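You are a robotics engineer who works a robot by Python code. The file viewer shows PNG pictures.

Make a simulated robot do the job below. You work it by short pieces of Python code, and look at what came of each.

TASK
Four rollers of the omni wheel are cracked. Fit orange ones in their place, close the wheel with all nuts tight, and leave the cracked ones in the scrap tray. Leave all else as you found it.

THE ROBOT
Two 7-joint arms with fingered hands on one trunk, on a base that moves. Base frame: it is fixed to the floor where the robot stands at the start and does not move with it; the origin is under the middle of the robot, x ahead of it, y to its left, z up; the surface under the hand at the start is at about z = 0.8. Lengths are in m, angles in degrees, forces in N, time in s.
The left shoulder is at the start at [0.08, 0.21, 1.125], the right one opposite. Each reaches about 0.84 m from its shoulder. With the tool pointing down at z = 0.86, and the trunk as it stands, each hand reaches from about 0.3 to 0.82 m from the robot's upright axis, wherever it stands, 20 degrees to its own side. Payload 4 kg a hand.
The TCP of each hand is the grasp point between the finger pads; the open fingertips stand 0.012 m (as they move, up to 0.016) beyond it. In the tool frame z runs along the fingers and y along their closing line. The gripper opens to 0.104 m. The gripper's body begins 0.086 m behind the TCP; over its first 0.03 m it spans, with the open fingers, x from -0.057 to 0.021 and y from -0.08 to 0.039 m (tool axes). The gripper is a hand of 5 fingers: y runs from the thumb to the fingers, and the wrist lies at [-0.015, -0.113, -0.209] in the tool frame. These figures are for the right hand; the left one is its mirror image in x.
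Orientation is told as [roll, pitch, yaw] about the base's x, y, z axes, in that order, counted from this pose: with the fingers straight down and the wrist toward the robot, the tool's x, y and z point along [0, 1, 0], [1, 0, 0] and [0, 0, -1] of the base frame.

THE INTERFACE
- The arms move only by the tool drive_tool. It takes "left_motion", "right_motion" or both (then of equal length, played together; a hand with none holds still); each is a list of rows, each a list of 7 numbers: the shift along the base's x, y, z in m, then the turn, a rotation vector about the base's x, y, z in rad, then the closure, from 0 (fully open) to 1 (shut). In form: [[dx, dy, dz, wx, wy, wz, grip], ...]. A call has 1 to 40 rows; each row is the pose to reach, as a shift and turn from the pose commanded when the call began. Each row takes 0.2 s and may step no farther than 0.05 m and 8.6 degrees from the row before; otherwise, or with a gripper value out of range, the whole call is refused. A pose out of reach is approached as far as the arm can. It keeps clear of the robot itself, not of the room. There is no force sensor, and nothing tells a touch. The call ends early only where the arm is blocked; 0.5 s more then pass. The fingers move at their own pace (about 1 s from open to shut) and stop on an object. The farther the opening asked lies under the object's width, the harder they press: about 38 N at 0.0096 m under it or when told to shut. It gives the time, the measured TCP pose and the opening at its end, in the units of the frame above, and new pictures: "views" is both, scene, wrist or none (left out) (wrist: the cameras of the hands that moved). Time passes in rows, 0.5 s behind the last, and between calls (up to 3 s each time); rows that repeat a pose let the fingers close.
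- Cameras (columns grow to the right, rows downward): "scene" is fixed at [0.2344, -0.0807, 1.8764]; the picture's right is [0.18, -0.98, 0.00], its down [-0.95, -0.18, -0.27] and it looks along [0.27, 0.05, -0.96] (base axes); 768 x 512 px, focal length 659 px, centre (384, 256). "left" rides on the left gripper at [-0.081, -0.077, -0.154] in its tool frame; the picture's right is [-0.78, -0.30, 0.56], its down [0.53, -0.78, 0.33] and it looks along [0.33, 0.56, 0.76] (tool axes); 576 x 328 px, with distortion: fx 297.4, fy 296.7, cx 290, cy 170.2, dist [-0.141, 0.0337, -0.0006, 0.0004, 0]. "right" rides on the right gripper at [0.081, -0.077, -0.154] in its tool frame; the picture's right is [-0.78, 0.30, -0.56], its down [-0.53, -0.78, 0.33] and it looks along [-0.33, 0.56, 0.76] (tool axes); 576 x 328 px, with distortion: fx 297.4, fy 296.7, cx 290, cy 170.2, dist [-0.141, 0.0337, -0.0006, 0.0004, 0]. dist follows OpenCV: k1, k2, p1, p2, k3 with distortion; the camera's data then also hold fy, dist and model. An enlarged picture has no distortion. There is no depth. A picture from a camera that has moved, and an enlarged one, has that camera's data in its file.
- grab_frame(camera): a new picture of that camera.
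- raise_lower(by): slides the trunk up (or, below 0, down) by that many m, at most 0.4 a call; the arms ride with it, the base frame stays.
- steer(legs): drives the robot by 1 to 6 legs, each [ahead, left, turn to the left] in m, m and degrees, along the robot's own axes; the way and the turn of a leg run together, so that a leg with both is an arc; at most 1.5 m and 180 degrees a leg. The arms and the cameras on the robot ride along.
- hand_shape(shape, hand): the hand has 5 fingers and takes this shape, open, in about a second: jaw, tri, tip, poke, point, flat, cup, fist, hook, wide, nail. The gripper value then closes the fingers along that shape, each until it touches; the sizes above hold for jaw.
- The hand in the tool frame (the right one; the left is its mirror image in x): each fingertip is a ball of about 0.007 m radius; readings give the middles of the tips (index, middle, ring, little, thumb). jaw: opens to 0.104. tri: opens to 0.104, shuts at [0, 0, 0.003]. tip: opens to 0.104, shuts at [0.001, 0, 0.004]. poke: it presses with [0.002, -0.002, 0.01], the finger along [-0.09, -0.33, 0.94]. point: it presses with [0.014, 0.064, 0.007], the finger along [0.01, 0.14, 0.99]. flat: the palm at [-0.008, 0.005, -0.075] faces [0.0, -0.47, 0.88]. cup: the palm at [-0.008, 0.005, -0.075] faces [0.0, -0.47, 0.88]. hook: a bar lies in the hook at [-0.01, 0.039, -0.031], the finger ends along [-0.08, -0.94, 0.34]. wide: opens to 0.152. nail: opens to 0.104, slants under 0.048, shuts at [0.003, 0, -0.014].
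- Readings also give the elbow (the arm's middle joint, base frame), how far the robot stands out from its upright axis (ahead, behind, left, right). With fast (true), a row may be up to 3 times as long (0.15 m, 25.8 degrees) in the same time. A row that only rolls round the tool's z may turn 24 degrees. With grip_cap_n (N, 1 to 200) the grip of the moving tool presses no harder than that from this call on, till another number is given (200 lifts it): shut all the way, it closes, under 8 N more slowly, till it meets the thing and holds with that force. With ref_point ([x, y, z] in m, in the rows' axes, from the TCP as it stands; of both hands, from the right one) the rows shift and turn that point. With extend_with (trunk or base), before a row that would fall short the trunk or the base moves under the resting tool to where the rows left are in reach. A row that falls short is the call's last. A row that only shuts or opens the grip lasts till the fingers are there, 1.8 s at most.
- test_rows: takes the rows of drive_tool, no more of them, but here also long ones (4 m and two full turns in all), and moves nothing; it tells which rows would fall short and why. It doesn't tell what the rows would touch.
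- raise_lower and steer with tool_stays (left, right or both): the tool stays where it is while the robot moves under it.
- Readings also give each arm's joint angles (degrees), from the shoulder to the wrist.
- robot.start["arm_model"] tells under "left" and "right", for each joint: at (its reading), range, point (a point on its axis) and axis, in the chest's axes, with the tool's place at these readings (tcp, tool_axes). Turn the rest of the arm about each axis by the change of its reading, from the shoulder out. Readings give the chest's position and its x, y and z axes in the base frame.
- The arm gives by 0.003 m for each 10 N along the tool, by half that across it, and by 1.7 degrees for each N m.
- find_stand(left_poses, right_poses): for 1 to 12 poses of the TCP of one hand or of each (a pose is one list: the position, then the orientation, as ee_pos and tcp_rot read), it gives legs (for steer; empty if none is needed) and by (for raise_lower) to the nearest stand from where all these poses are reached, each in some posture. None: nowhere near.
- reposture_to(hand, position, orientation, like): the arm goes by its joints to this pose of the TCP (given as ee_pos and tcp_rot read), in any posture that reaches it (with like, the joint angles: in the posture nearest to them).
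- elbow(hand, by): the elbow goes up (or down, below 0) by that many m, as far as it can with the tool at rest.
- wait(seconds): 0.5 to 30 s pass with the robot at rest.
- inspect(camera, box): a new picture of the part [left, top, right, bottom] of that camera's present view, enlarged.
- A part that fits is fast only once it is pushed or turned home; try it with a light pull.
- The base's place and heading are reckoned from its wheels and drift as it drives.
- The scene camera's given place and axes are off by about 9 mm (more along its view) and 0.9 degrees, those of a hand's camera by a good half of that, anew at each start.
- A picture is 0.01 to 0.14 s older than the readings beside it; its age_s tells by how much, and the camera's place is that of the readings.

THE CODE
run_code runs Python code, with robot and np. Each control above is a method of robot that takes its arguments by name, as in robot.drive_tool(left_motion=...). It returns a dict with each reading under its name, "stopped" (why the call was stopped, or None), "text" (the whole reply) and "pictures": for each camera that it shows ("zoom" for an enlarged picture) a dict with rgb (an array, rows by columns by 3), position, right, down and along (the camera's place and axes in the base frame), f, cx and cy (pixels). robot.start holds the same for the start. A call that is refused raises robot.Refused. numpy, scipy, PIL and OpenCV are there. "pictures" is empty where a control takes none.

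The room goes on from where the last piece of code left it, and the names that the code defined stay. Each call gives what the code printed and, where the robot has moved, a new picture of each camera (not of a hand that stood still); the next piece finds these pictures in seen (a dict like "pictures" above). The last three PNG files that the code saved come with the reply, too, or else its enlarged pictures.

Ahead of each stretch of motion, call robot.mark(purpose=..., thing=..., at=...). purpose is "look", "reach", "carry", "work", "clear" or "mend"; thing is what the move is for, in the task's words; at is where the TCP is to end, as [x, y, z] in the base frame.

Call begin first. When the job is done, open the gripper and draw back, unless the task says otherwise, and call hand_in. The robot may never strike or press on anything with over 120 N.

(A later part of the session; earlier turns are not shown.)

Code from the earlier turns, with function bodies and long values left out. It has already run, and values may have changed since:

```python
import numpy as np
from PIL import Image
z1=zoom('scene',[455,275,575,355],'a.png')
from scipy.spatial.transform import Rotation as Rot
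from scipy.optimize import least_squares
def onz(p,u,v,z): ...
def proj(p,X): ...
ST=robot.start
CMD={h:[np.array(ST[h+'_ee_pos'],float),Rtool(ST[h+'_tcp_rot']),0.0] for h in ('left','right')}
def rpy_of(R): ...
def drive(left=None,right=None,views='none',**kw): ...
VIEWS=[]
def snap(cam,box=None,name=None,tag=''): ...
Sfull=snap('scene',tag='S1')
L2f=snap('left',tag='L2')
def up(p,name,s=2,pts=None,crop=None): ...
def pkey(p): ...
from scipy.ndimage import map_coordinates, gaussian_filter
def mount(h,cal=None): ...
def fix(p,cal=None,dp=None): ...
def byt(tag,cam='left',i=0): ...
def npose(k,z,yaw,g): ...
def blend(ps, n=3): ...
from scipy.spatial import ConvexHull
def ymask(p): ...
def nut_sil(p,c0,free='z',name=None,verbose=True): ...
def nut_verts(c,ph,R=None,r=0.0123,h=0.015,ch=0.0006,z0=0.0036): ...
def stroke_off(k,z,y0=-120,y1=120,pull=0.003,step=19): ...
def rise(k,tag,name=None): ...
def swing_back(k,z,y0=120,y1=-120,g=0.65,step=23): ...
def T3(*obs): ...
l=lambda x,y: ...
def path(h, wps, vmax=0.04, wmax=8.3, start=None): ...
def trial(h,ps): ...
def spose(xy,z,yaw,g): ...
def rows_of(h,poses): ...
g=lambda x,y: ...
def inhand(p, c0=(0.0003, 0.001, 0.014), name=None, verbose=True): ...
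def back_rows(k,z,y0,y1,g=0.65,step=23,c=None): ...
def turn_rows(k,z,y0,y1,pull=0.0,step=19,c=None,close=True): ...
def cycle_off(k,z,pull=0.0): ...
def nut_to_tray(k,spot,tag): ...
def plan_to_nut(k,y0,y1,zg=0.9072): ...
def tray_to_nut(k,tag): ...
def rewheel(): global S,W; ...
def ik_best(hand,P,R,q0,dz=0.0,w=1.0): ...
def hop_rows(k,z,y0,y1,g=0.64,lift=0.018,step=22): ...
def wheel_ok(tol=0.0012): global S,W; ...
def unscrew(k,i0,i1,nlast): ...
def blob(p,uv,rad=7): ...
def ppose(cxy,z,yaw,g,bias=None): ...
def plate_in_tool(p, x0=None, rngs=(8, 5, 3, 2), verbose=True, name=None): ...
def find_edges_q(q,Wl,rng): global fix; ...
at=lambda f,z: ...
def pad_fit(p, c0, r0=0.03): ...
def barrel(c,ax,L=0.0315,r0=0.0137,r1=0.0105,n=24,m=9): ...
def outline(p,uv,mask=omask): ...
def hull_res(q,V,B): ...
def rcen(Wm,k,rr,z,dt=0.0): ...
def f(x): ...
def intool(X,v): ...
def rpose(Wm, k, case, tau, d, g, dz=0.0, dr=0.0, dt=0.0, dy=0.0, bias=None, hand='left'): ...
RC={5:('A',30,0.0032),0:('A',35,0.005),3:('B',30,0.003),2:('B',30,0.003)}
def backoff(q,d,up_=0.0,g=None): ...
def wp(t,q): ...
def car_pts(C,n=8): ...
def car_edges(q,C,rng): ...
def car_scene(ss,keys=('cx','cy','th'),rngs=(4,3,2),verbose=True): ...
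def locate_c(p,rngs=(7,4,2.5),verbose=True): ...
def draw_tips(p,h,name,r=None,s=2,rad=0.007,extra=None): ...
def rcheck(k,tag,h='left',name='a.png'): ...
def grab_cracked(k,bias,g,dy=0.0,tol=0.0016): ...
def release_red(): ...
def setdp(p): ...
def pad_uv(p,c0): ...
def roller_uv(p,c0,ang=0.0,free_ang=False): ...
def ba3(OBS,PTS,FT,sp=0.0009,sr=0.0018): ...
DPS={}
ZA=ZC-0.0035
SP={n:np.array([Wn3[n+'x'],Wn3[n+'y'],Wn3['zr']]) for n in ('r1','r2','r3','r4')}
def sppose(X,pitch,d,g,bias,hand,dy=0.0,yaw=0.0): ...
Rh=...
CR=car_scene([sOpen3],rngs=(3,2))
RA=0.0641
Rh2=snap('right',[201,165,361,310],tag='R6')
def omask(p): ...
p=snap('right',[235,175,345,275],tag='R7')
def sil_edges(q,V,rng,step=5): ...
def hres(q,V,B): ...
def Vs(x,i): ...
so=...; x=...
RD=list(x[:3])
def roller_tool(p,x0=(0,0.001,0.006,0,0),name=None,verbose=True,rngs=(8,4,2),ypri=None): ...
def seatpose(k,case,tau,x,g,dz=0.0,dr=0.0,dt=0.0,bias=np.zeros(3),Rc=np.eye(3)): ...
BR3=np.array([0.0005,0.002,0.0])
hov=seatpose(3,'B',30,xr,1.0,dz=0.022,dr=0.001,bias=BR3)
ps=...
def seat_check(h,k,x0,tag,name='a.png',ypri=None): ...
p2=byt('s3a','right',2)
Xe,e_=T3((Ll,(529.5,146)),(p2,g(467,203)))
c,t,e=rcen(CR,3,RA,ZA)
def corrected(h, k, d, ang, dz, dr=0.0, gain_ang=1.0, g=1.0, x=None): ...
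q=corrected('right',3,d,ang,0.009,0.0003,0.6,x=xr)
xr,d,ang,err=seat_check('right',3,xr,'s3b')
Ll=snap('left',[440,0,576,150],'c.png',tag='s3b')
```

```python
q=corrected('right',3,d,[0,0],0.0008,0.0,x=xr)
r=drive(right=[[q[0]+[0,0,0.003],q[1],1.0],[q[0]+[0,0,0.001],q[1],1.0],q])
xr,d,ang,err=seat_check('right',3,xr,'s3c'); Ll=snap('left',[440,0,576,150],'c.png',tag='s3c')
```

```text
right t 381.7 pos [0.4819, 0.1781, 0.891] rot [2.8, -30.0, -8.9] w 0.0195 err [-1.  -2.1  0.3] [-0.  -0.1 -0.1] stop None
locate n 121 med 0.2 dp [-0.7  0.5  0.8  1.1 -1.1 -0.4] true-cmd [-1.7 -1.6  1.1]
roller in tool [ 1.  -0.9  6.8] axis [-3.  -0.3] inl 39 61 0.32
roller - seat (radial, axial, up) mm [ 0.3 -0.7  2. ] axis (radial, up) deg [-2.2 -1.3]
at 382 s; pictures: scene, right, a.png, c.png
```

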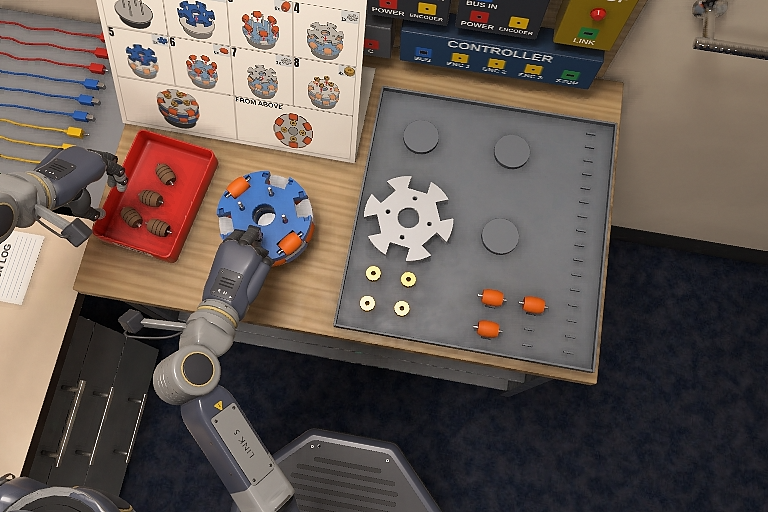

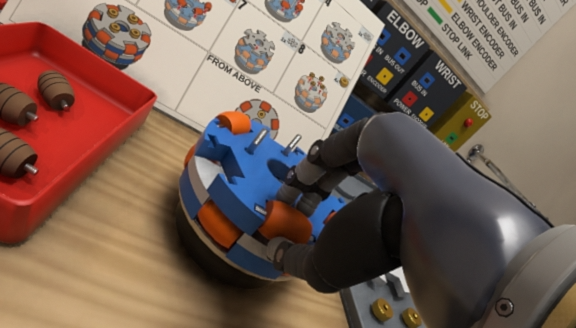

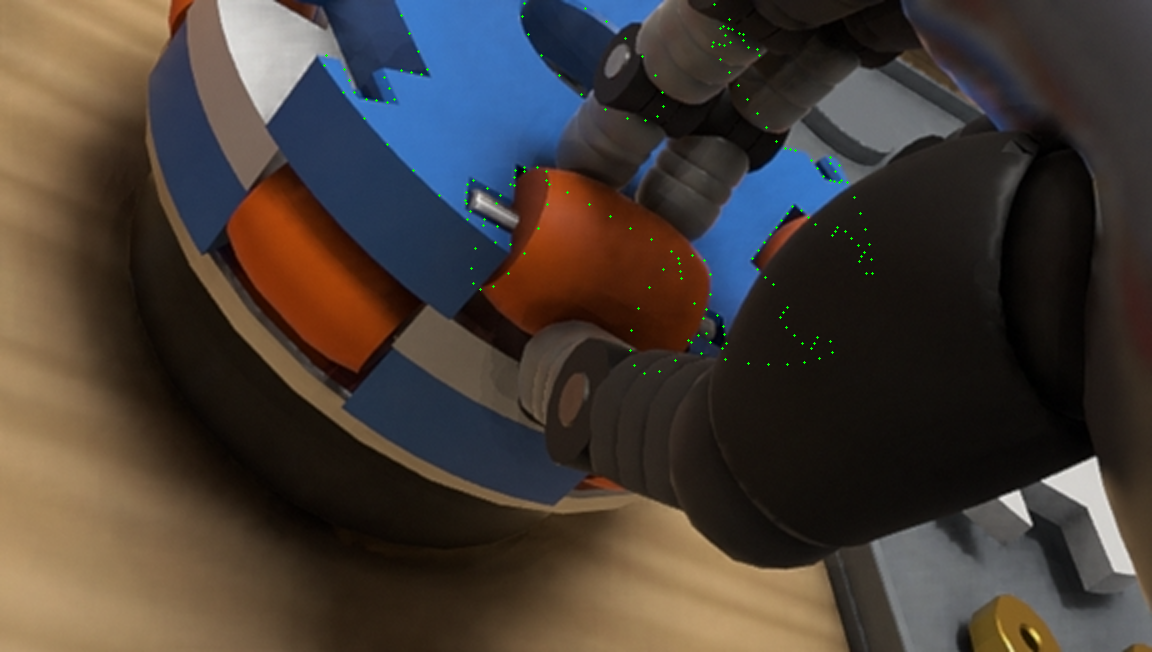

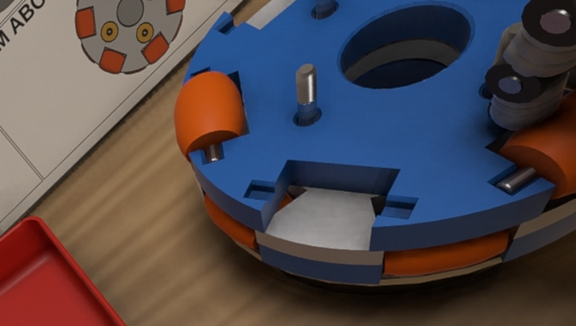

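```python
def let_go(h,g=0.68,shift=np.zeros(3)):
    c=CMD[h]; a=[c[0]+shift,c[1],g]; robot.mark(purpose='clear',thing='orange roller, seated in the wheel',at=[float(v) for v in backoff(a,0.03)[0]])
    return drive(**{h:([[c[0],c[1],g]] if not np.any(shift) else [a,a,a])+[backoff(a,d) for d in (0.005,0.016,0.03)]})
let_go('right')
p=snap('right',[191,160,371,310],'a.png',tag='s3d'); Ll=snap('left',[440,0,576,150],'c.png',tag='s3d')
for h,k,cs,q0 in (('right',5,'A',[-40,70,40,40,-60,-80,-60]),('right',5,'B',[-40,70,40,40,-60,-80,60]),('right',0,'A',[-40,70,40,40,-60,-80,0])):
    for tau in (25,30):
        q=rpose(CR,k,cs,tau,0.003,1); qq,m,e=ik_best(h,q[0],q[1],np.array(q0,float),0.0); print(h,k,cs,tau,qq.round(),m.min().round(),round(e,1))
for n in ('r1','r2','r3'):
    for pitch in (0,-12):
        q=sppose(SP[n],pitch,0.003,1,np.zeros(3),'left'); qq,m,e=ik_best('left',q[0],q[1],np.array([-10,80,-60,60,40,-80,60.]),0.0); print(n,pitch,qq.round(),m.min().round(),round(e,1))
```

```text
right t 383.8 pos [0.4694, 0.1802, 0.918] rot [2.8, -29.9, -9.0] w 0.032 err [ 1.5 -0.9  1.3] [ 0.   0.  -0.2] stop None
right 5 A 25 [ -46.   93.  103.   24. -115.  -88.   91.] 22.0 0.0
right 5 A 30 [ -46.   93.  103.   26. -110.  -87.   87.] 24.0 0.0
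right 5 B 25 [ -14.   85.    6.   -8.   55.  -90. -105.] -10.0 6.6
right 5 B 30 [ -14.   83.   -5.   -8.   70.  -92. -107.] -10.0 9.8
right 0 A 25 [-32.  93.  47.  -8. -56. -77.  46.] -10.0 20.7
right 0 A 30 [-31.  93.  49.  -8. -54. -79.  45.] -10.0 31.3
r1 0 [-25.  82. -97.  56.  49. -77.  89.] 38.0 0.0
r1 -12 [ -26.   81. -102.   62.   38.  -80.  101.] 35.0 0.0
r2 0 [-41.  80. -87.  32.  45. -74.  81.] 30.0 0.0
r2 -12 [-41.  78. -94.  40.  35. -76.  93.] 38.0 0.0
r3 0 [ -26.   85. -103.   66.   53.  -80.  100.] 35.0 0.0
r3 -12 [ -29.   85. -109.   70.   43.  -84.  111.] 31.0 0.0
at 384 s; pictures: scene, right, a.png, c.png
```

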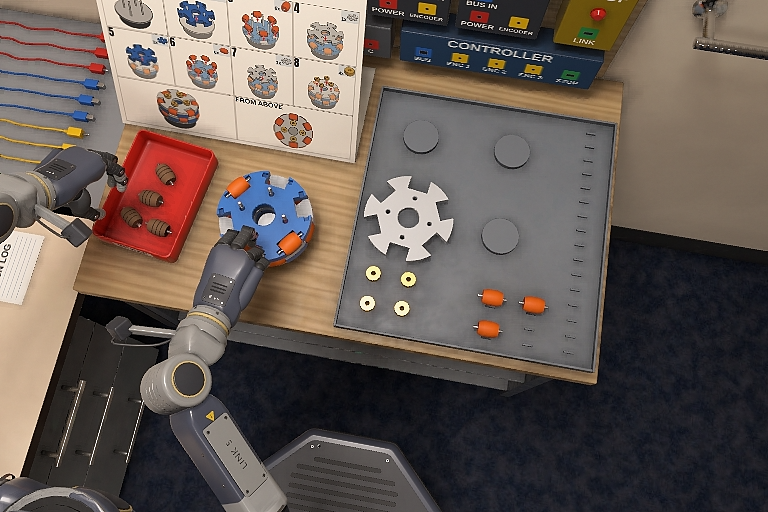

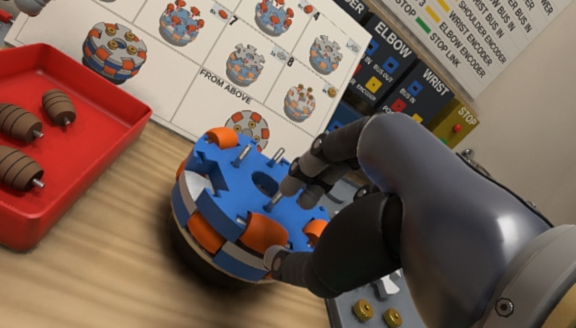

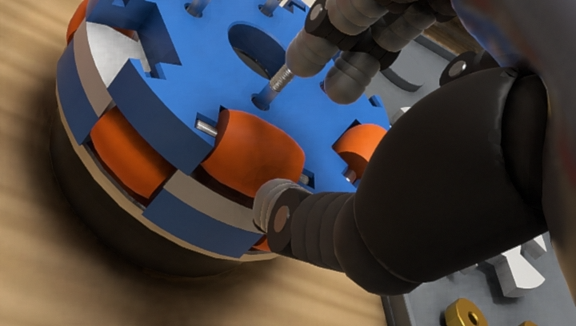

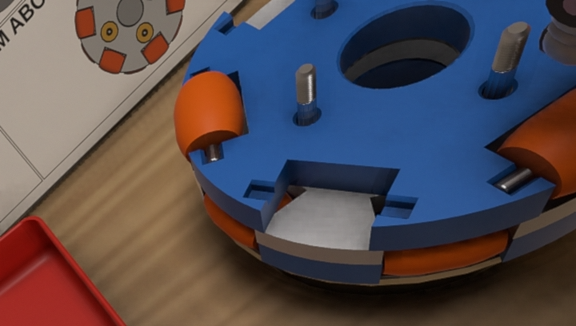

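```python
BL=np.array([0.0015,0.0025,0.0])
ql=sppose(SP['r2'],-8,0.0035,0.68,BL,'left'); hl=backoff(ql,0.03)
pr=path('right',[(0.12,(0.45,0.14,0.965),(2,-27,-11),0.68),(0.45,(0.46,-0.22,1.0),(0,-16,-28),0.68),(0.75,(0.38,-0.55,1.0),(0,-12,-52),0.68),(1,(0.22,-0.72,0.98),(0,-10,-72),0.68)],vmax=0.047)
pl=path('left',[(0.12,(0.515,0.385,0.97),(0,0,-12),0.68),(0.55,(0.50,0.05,0.985),(0,-4,-6),0.68),(0.87,hl[0]+[0,0.015,0.05],(0,-8,0),0.68),wp(1,hl)],vmax=0.046)
print(len(pr),len(pl)); n=min(40,max(len(pr),len(pl)+8)); plw=[CMD['left']]*(n-len(pl))+pl; prw=pr+[pr[-1]]*(n-len(pr)); print(n)
r=robot.test_rows(left_motion=rows_of('left',plw),right_motion=rows_of('right',prw)); print(r['text'][:500])
print([round(float(np.linalg.norm(a[0]-b[0])),2) for a,b in zip(plw,prw)])
```

```text
29 29
37
every row is in reach
left fingertips at the last pose, as now bent (base frame): [[0.514, -0.285, 0.854], [0.515, -0.267, 0.854], [0.475, -0.251, 0.908], [0.473, -0.24, 0.915], [0.466, -0.276, 0.848]]
right fingertips at the last pose, as now bent (base frame): [[0.235, -0.742, 0.98], [0.218, -0.746, 0.98], [0.191, -0.713, 1.034], [0.18, -0.715, 1.04], [0.212, -0.699, 0.973]]
[0.23, 0.24, 0.25, 0.27, 0.29, 0.32, 0.36, 0.4, 0.44, 0.48, 0.52, 0.56, 0.59, 0.62, 0.64, 0.66, 0.67, 0.68, 0.69, 0.69, 0.69, 0.69, 0.69, 0.69, 0.68, 0.67, 0.66, 0.65, 0.63, 0.59, 0.57, 0.55, 0.54, 0.54, 0.54, 0.54, 0.54]
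at 384 s; pictures: scene
```

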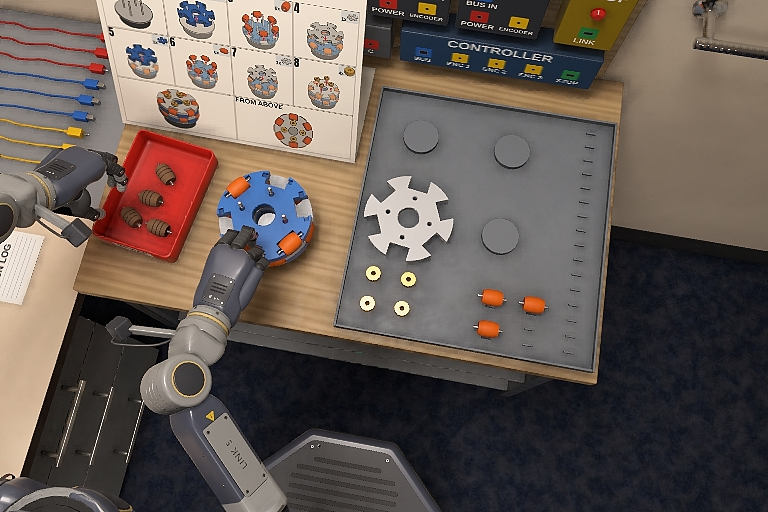

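```python
setdp(L2f)
for uv in ((330,2),(285,48)): print('cabinet foot',onz(fix(L2f),*uv,0.0).round(2))
for uv in ((767,511),(767,270),(600,511)): print('free floor',onz(fix(Sfull),*uv,0.0).round(2))
ycab=max(onz(fix(L2f),*uv,0.0)[1] for uv in ((330,2),(285,48)))
if ycab<-0.95:
    robot.mark(purpose='reach',thing='second orange spare roller (right arm clears the way)',at=[float(v) for v in ql[0]])
    r=drive(left=plw,right=prw); print(r['left_joint angles'],r['right_elbow'],r['left_elbow'])
    p=snap('left',[231,165,361,285],tag='sp2a'); setdp(p); x=roller_tool(p,(0,0.001,0.036,0,0),name='a.png',rngs=(14,8,4,2)); print('   expected',(p['Rt'].T@(SP['r2']-p['tcp']-DPS[pkey(p)][:3])*1000).round(1))
```

```text
cabinet foot [-0.26 -1.29  0.  ]
cabinet foot [ 0.14 -1.34  0.  ]
free floor [ 0.26 -1.1   0.  ]
free floor [ 0.92 -1.09  0.  ]
free floor [ 0.18 -0.67  0.  ]
left t 392.2 pos [0.4908, -0.2754, 0.8539] rot [0.0, -8.1, -0.2] w 0.0329 err [-1.1 -1.4 -0.1] [-0.  -0.1 -0.2] stop None
right t 392.2 pos [0.2182, -0.7217, 0.98] rot [0.1, -10.1, -72.0] w 0.032 err [-1.8 -1.7  0. ] [-0.1 -0.1  0. ] stop None
[-39.2, 84.8, -101.1, 42.4, 48.4, -76.0, 92.3] [0.3355, -0.3605, 1.0704] [0.3232, 0.0393, 1.1065]
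roller in tool [ 0.5  0.4 36.3] axis [-0.5 -0. ] inl 50 64 0.23
   expected [-0.5  0.6 36.4]
at 392 s; pictures: scene, right, left, a.png
```

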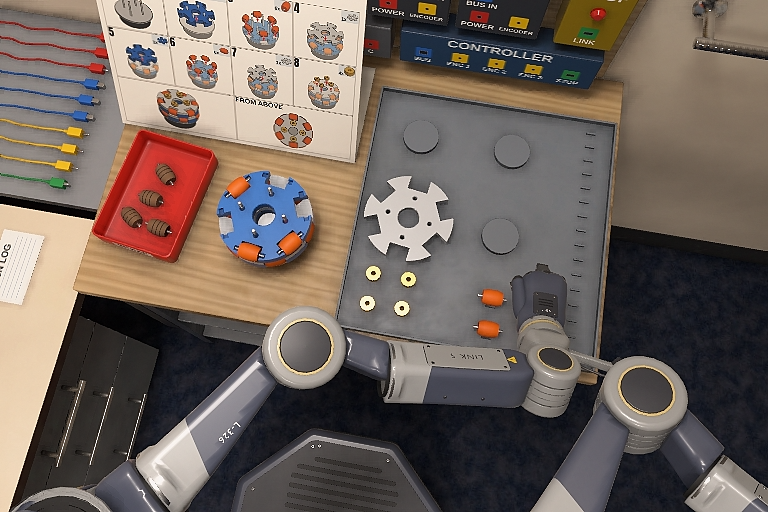

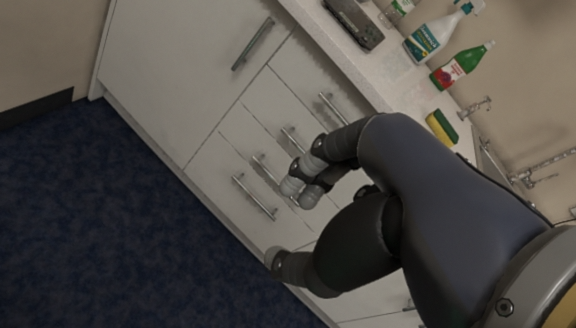

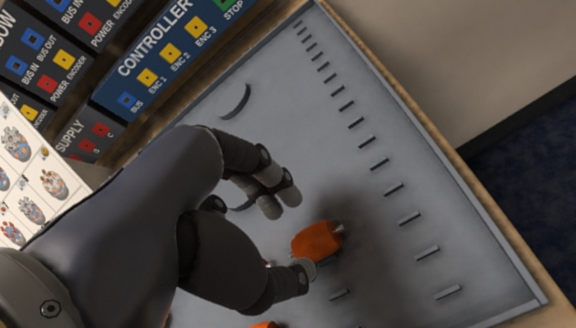

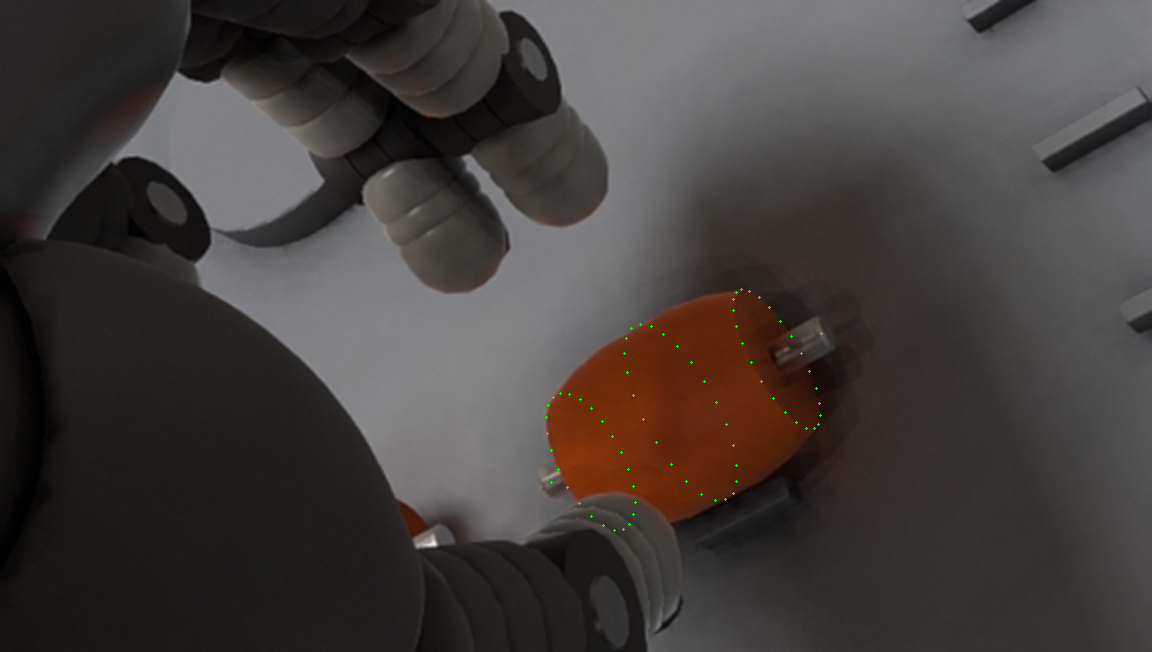

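```python
def pick_spare(ql,x,d,dy=0.0,tag='sp'):
    corr=ql[1]@(x[:3]-[0.0003,0.0005+dy,0.003+d+0.03]); q=[ql[0]+np.clip(corr,-0.0025,0.0025),ql[1],ql[2]]
    r=drive(left=[backoff(q,s_) for s_ in (0.02,0.009,0.003,0.0)])
    p=snap('left',[231,175,341,275],tag=tag); x=roller_tool(p,(0.0003,0.0005+dy,0.003+d,0,0))
    if np.abs(x[:3]-[0.0003,0.0005+dy,0.003+d]).max()>0.002: print('off'); return None
    c=CMD['left']; r=drive(left=[[c[0],c[1],1.0]],grip_cap_n=8); print(r['left_fingertips'])
    return x if r['left_grip_width']>0.014 else None
def carry_to_seat(k,x,bias,mid):
    cs,tau,_=RC[k]; hov=seatpose(k,cs,tau,x,1.0,dz=0.022,dr=0.001,bias=bias); c=CMD['left']; e0=rpy_of(c[1]); e1=rpy_of(hov[1]); E=lambda f:e0+(e1-e0)*f
    lift=[[c[0]+[0,0,dz],c[1],1.0] for dz in (0.004,0.014)]
    ps=lift+path('left',[(0.14,c[0]+[0,0.03,0.05],E(0.05),1),(0.55,mid,E(0.55),1),(0.86,hov[0]+[0,-0.012,0.028],E(0.96),1),wp(1,hov)],vmax=0.042,wmax=7.5,start=lift[-1])
    if not trial('left',ps+[seatpose(k,cs,tau,x,1.0,bias=bias)]): return None
    robot.mark(purpose='carry',thing='orange roller to its seat in the wheel',at=[float(v) for v in hov[0]-[0,0,0.022]])
    r=drive(left=ps); print(r['left_joint angles'])
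    return seat_check('left',k,x,'s%da'%k)
xl=pick_spare(ql,x,0.0035,tag='sp2b')
if xl is not None:
    xl[3:]=0; out=carry_to_seat(5,xl,np.array([0.002,0.003,-0.0005]),(0.535,-0.07,0.945))
```

```text
left t 393.3 pos [0.4926, -0.2766, 0.8242] rot [0.1, -8.1, -0.2] w 0.0329 err [-3.4 -2.8 -0.3] [ 0.1 -0.1 -0.2] stop None
roller in tool [1.6 1.8 6.5] axis [-0.2  0.4] inl 60 88 0.22
left t 394.8 pos [0.493, -0.2765, 0.8244] rot [0.1, -8.1, -0.2] w 0.0204 err [-3.  -2.7 -0.1] [ 0.1 -0.1 -0.2] stop None
[[-0.0091, 0.0161, 0.0046], [0.0087, 0.0183, 0.0044], [0.0245, -0.0073, -0.0609], [0.0353, -0.0077, -0.0675], [0.0002, -0.019, 0.0023]]
21 every row is in reach
left t 399.2 pos [0.5731, 0.11, 0.9133] rot [-0.1, 30.2, -67.0] w 0.0204 err [-1.5 -2.   1.7] [ 0.2  0.2 -0. ] stop None
[15.8, 91.0, -85.9, 53.9, 91.7, -87.8, -28.9]
locate n 126 med 0.32 dp [-0.6 -0.1  0.1  2.2 -0.5 -1.9] true-cmd [-2.  -2.1  1.9]
roller in tool [ 0.7 -0.5  4.6] axis [9.5 0.6] inl 14 52 1.29
roller - seat (radial, axial, up) mm [-0.9 -0.5 26.1] axis (radial, up) deg [ 8.  -5.3]
at 399 s; pictures: scene, left, a.png
```

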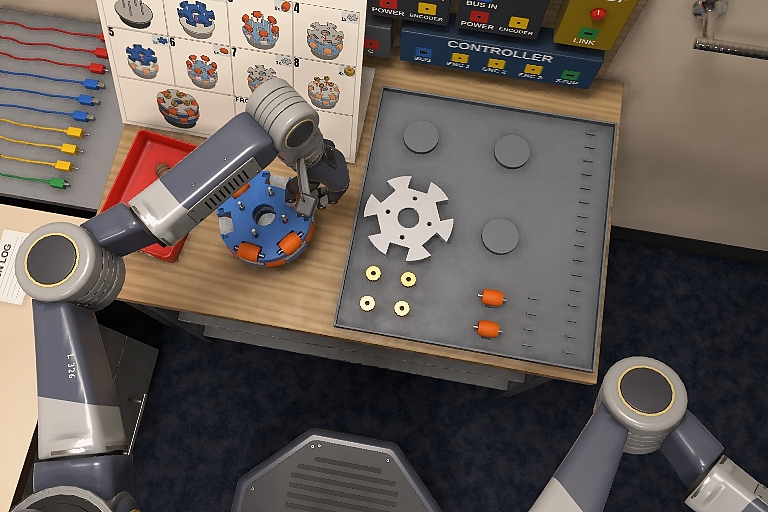

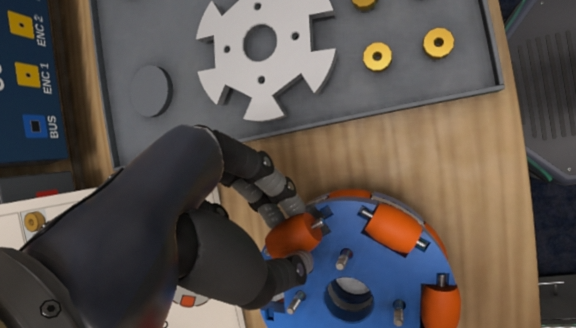

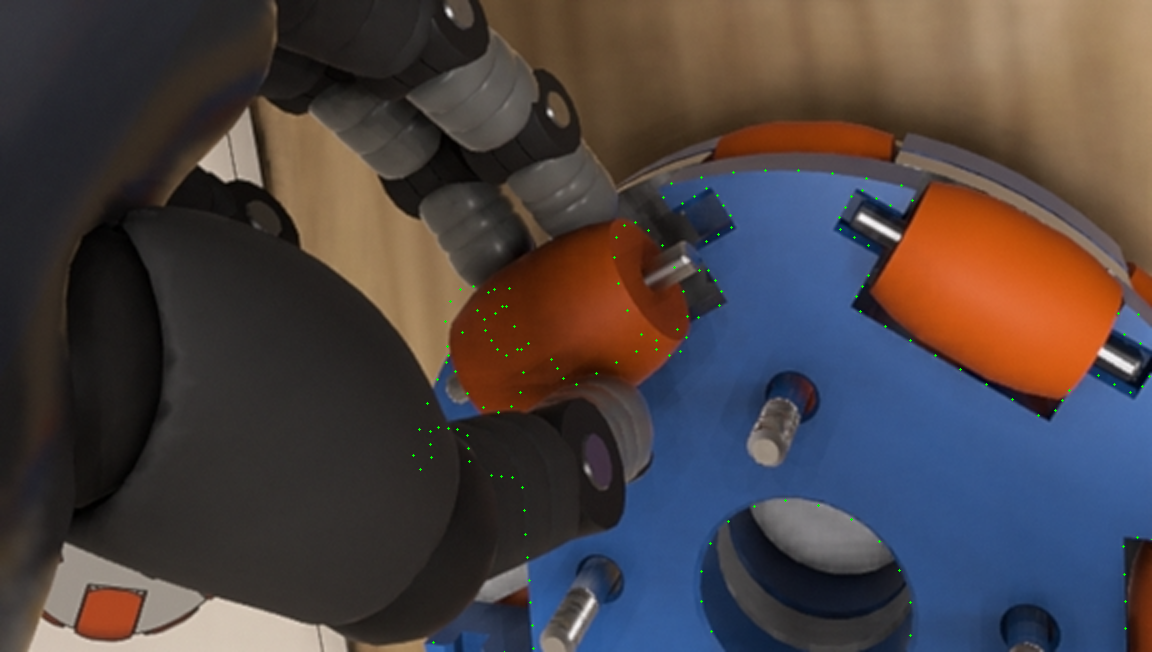

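```python
def sil_edges(q,V,rng,step=4):
    uv=proj(q,V); H=ConvexHull(uv); Pv=uv[H.vertices]; Pv=np.vstack([Pv,Pv[:1]]); L=np.r_[0,np.cumsum(np.linalg.norm(np.diff(Pv,axis=0),axis=1))]; t=np.arange(0,L[-1],step)
    P=np.c_[np.interp(t,L,Pv[:,0]),np.interp(t,L,Pv[:,1])]; N=H.equations[np.argmax(P@H.equations[:,:2].T+H.equations[:,2],axis=1),:2]
    if 'rg' not in q:
        im=q['rgb'].astype(float); q['rg']=gaussian_filter(im[...,0]-im[...,1],0.6); q['rr']=gaussian_filter(im[...,0],0.6)
    s_=np.arange(-rng-4,rng+4.01,.25); out=[]
    for p_,n in zip(P,N):
        xy=p_+s_[:,None]*n; v=map_coordinates(q['rg'],[xy[:,1],xy[:,0]],order=1,mode='nearest'); rr=map_coordinates(q['rr'],[xy[:,1],xy[:,0]],order=1,mode='nearest')
        dv=-(v[4:]-v[:-4]); j=int(np.argmax(dv))
        if j<10 or j>len(dv)-11 or dv[j]<5: continue
        if v[j-8]<0.45*rr[j-8] or v[j-8]<18 or v[j+12]>0.4*rr[j+12]+3: continue
        a,b=j-5,j+6; w=np.clip(dv[a:b]-.4*dv[j],0,None); out.append(p_+(s_[2:-2][a:b]*w).sum()/w.sum()*n)
    return np.array(out)
def roller_tool(p,x0=(0,0.001,0.006,0,0),name=None,verbose=True,rngs=(14,8,4,2),ypri=None):
    t,A=mount(p['cam']); q=dict(p); q['position']=t; q['right'],q['down'],q['along']=A.T; x=np.array(x0,float); xs=x.copy()
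    V=lambda x:barrel(x[:3],[1,x[3],x[4]],*RD,n=48)
    for rg in rngs:
        B=sil_edges(q,V(x),rg); w=1.0 if rg<=4 else 8.0
        so=least_squares(lambda x:np.r_[hres(q,V(x),B),(x[3]-xs[3])/0.1*w,(x[4]-xs[4])/0.1*w,(x[2]-xs[2])/0.004*w],x,loss='cauchy',f_scale=max(0.4,rg/6),x_scale=[.001]*3+[.03]*2); x=so.x
    if verbose: print('roller in tool',(x[:3]*1000).round(1),'axis',np.degrees(x[3:]).round(1),'inl',(abs(so.fun)<.5).sum(),len(B),np.median(abs(so.fun)).round(2))
    if name: up(p,name,2,proj(q,np.vstack([barrel(x[:3],[1,x[3],x[4]],*RD,n=24,m=3),x[:3]+0.0238*np.array([1,x[3],x[4]]),x[:3]-0.0238*np.array([1,x[3],x[4]])])))
    return x
roller_tool(Rh2); roller_tool(byt('sp2b'))
xl,d,ang,err=seat_check('left',5,np.array([0.0015,0.0,0.0068,0,0]),'s5a'); roller_tool(byt('s5a',i=4),xl,name='b.png');
```

```text
roller in tool [0.8 0.5 6.5] axis [-0.1  0. ] inl 66 82 0.22
roller in tool [1.4 1.7 6.2] axis [-0.2  0.3] inl 63 91 0.24
locate n 127 med 0.3 dp [-0.5 -0.1  0.1  2.3 -0.3 -1.9] true-cmd [-2.  -2.2  1.8]
roller in tool [ 1.4 -1.1  6. ] axis [0.3 0.8] inl 55 72 0.19
roller - seat (radial, axial, up) mm [-2.1  0.2 25.3] axis (radial, up) deg [ 0.  -0.9]
roller in tool [ 1.4 -1.2  6. ] axis [0.2 0.8] inl 54 74 0.2
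at 399 s; pictures: a.png, b.png
```

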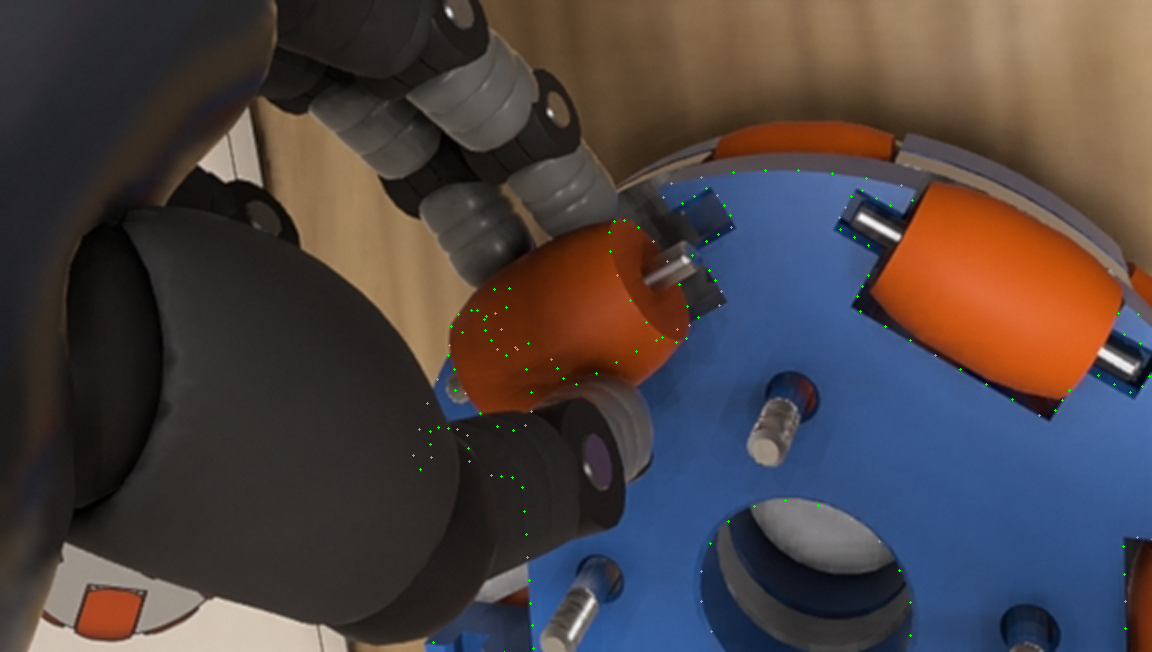

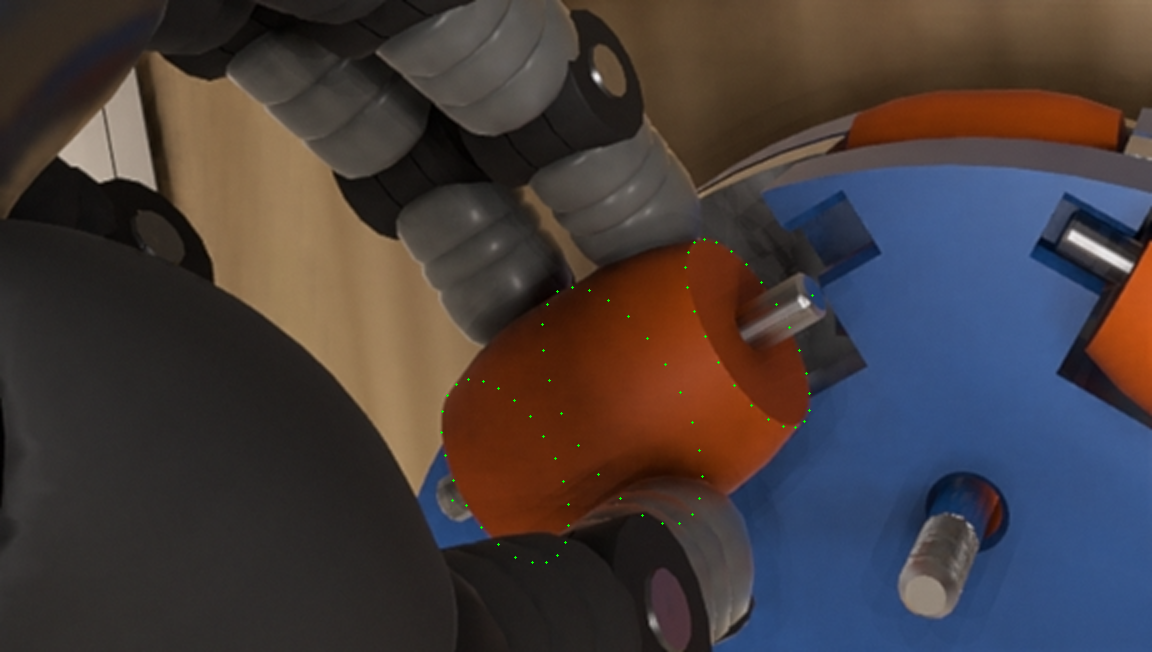

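```python
robot.mark(purpose='carry',thing='orange roller to its seat in the wheel',at=[float(v) for v in CMD['left'][0]-[0,0,0.025]])
q=corrected('left',5,d,ang,0.009,0.0003,0.6,x=xl)
r=drive(left=[[q[0]+[0,0,0.009],q[1],1.0],[q[0]+[0,0,0.003],q[1],1.0],q])
xl,d,ang,err=seat_check('left',5,xl,'s5b')
```

```text
left t 400.1 pos [0.5735, 0.1071, 0.8957] rot [0.4, 30.3, -66.8] w 0.0198 err [-1.8 -2.6  0.4] [ 0.2  0.3 -0.1] stop None
locate n 114 med 0.3 dp [ 0.6  0.5  0.8 -0.  -1.4 -1.1] true-cmd [-1.3 -2.1  1.3]
roller in tool [ 1.7 -1.1  5.7] axis [3.6 4.8] inl 61 82 0.29
roller - seat (radial, axial, up) mm [0.8 1.  8.6] axis (radial, up) deg [ 0.8 -5.6]
at 400 s; pictures: scene, left, a.png
```

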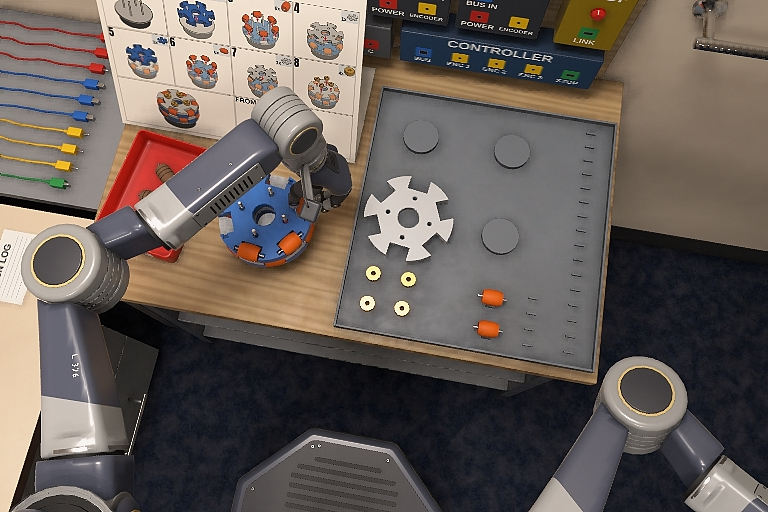

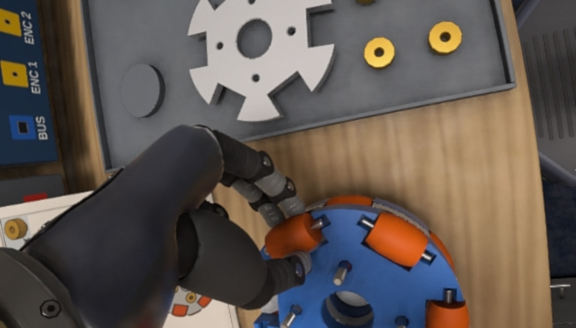

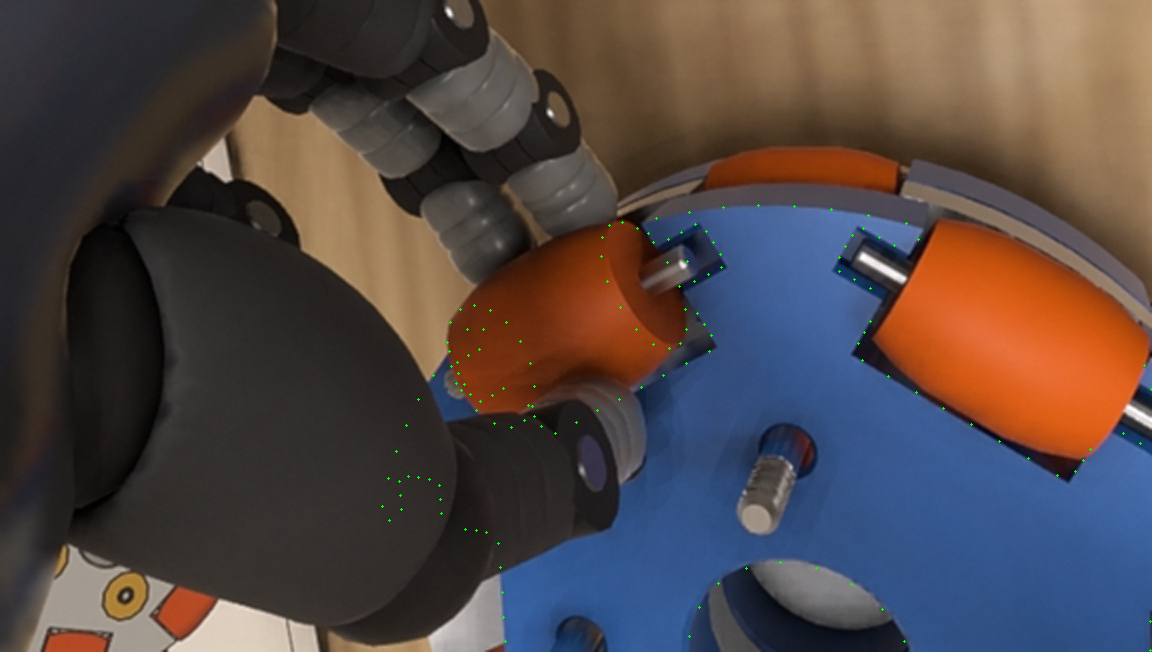

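```python
print(RD)
p=snap('left',[245,195,345,270]); x2=roller_tool(p,(0.0014,-0.0011,0.006,0,0),name='a.png')
x3=roller_tool(p,xl,name=None)
pa=[v for v in VIEWS if v['tag']=='s5a']
print([ (v['id'],v['rgb'].shape) for v in pa])
x4=roller_tool(pa[1],(0.0014,-0.0011,0.006,0,0),name='b.png')
s=snap('scene',[270,170,350,240],name='c.png')
print(ST['left_fingertips'])
```

```text
[np.float64(0.03201581992662388), np.float64(0.013231963071500345), np.float64(0.010380557658870587)]
roller in tool [ 1.8 -0.9  6.1] axis [2.3 2.4] inl 68 95 0.29
roller in tool [ 1.8 -0.9  6. ] axis [2.6 2.8] inl 67 96 0.28
[(236, (326, 576, 3)), (237, (326, 576, 3)), (238, (326, 576, 3)), (239, (326, 576, 3)), (240, (326, 576, 3)), (241, (326, 576, 3))]
roller in tool [ 1.4 -1.2  6. ] axis [0.1 0.9] inl 61 75 0.21
[[-0.0078, 0.0159, 0.0047], [0.0087, 0.0164, 0.0039], [0.0247, -0.0054, -0.0645], [0.0371, -0.0063, -0.0694], [0.0009, -0.0194, 0.0033]]
at 400 s; pictures: a.png, b.png, c.png
```

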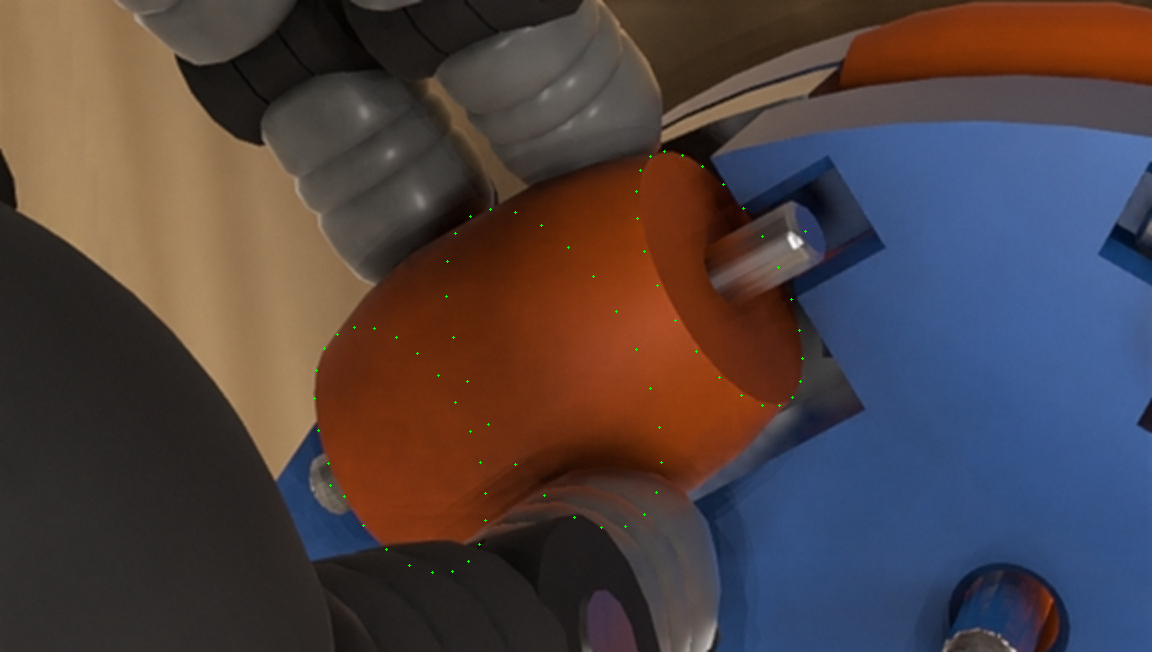

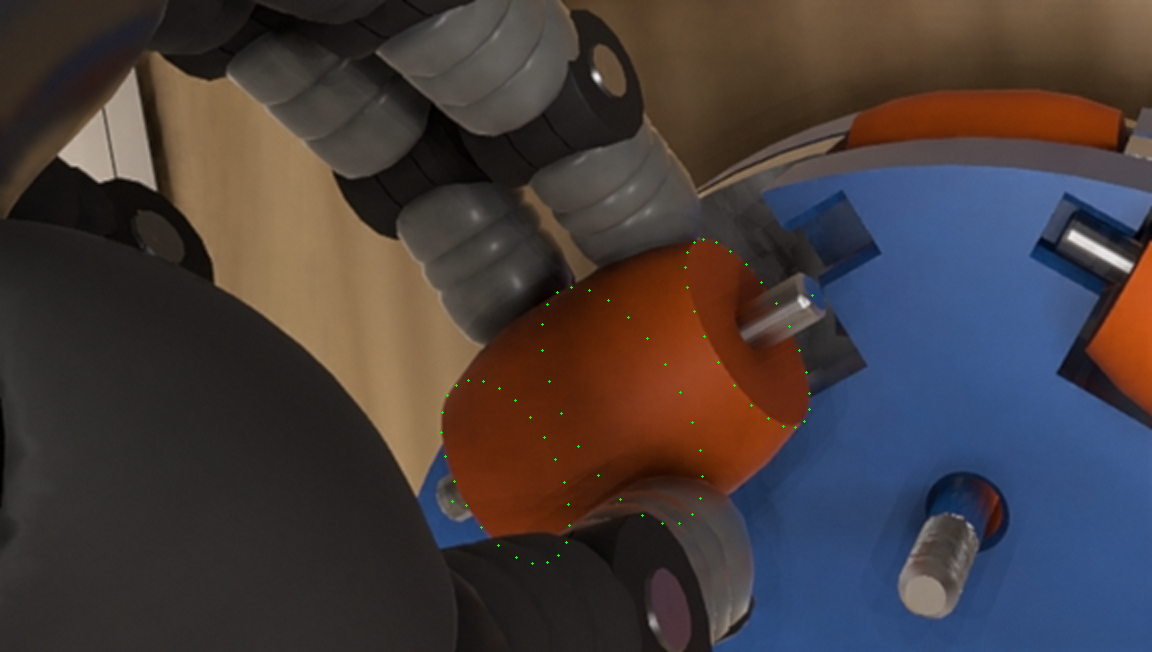

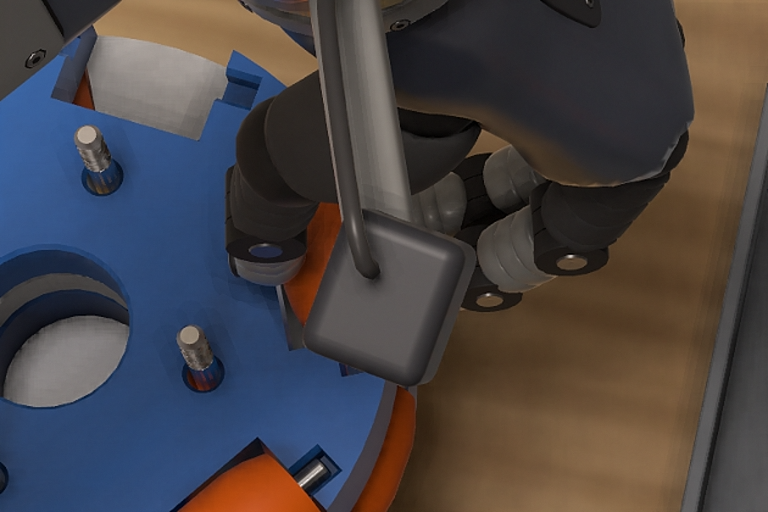

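```python
pb=[v for v in VIEWS if v['tag']=='s5b']
A_=pa[1]['rgb'][90:300,190:440]; B_=pb[1]['rgb'][90:300,190:440]
im=np.hstack([A_,B_,(A_.astype(int)//2+B_.astype(int)//2).astype(np.uint8)])
Image.fromarray(im).resize((im.shape[1]*2,im.shape[0]*2),Image.LANCZOS).save('a.png')
print([(v['id'],v['tcp'].round(4)) for v in pa+pb])
```

```text
[(236, array([0.5731, 0.11  , 0.9133])), (237, array([0.5731, 0.11  , 0.9133])), (238, array([0.5731, 0.11  , 0.9133])), (239, array([0.5731, 0.11  , 0.9133])), (240, array([0.5731, 0.11  , 0.9133])), (241, array([0.5731, 0.11  , 0.9133])), (242, array([0.5735, 0.1071, 0.8957])), (243, array([0.5735, 0.1071, 0.8957])), (244, array([0.5735, 0.1071, 0.8957]))]
at 400 s; pictures: a.png
```

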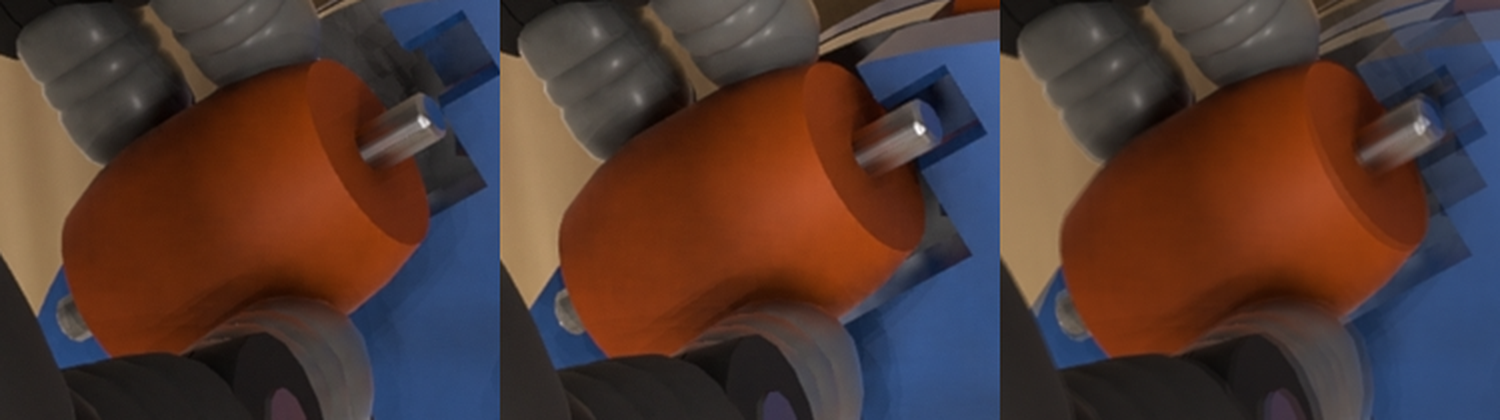

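```python
xl=x2.copy()
q=corrected('left',5,np.array([0.0007,0.0006,0.0084]),np.array([0.6,-3.0]),0.0008,0.0,0.8,x=xl)
c=CMD['left']
r=drive(left=[[q[0]+[0,0,0.0045],q[1],1.0],[q[0]+[0,0,0.0015],q[1],1.0],q])
xl,d,ang,err=seat_check('left',5,xl,'s5c')
print(r['left_fingertips'])
```

```text
left t 401.1 pos [0.5723, 0.1088, 0.888] rot [3.3, 29.8, -64.9] w 0.0198 err [-2.1 -1.2  0.4] [-0.2 -0.  -0.1] stop None
locate n 114 med 0.37 dp [ 0.4 -0.8  0.8 -2.7 -2.2 -1. ] true-cmd [-1.6 -2.1  1.2]
roller in tool [ 1.7 -1.   5.8] axis [2.9 3.6] inl 51 63 0.26
roller - seat (radial, axial, up) mm [-0.1  0.1  0.8] axis (radial, up) deg [ 0.4 -1.6]
[[-0.0078, 0.0159, 0.0047], [0.0087, 0.0164, 0.0039], [0.0247, -0.0054, -0.0645], [0.0371, -0.0063, -0.0694], [0.0009, -0.0194, 0.0033]]
at 401 s; pictures: scene, left, a.png
```

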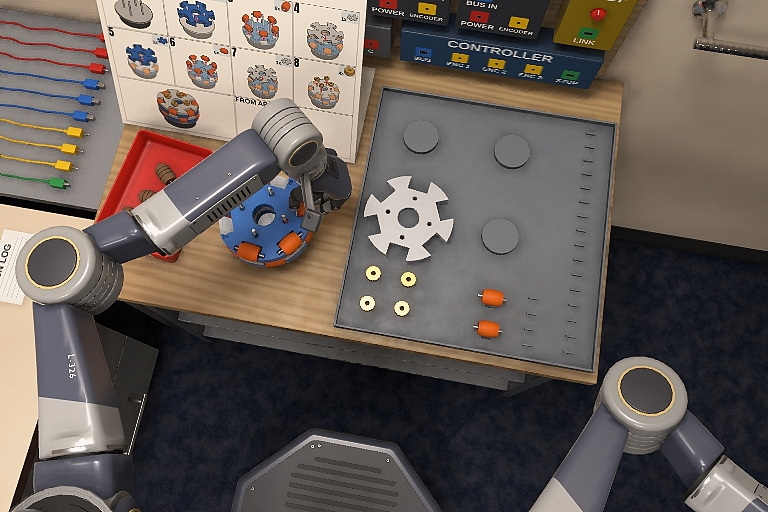

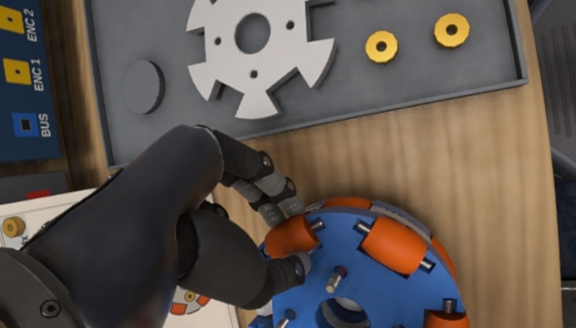

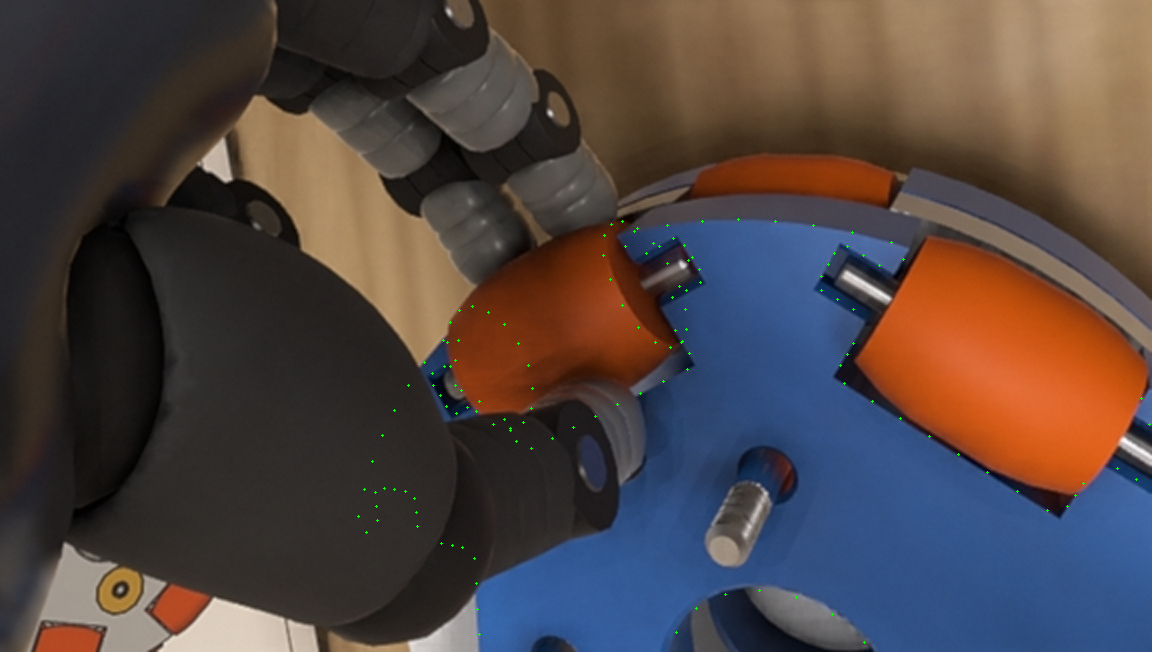

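```python
r=let_go('left')
s=snap('scene',[200,160,328,272],name='a.png'); C2=car_scene([s])
p=snap('left',[205,160,385,310],name='b.png')
print(BL,SP,RC)
```

```text
left t 403.3 pos [0.5781, 0.0937, 0.9162] rot [3.3, 29.8, -65.0] w 0.0329 err [-1.1 -2.   2.7] [-0.2 -0.  -0.2] stop None
carrier {'cx': 0.5478, 'cy': 0.171, 'th': -6.9458} 154 0.2
[0.0015 0.0025 0.    ] {'r1': array([ 0.49641266, -0.20904815,  0.81800925]), 'r2': array([ 0.49647691, -0.27624841,  0.81800925]), 'r3': array([ 0.44440149, -0.20904077,  0.81800925]), 'r4': array([ 0.75705469, -0.34217166,  0.81800925])} {5: ('A', 30, 0.0032), 0: ('A', 35, 0.005), 3: ('B', 30, 0.003), 2: ('B', 30, 0.003)}
at 403 s; pictures: scene, left, a.png, b.png
```

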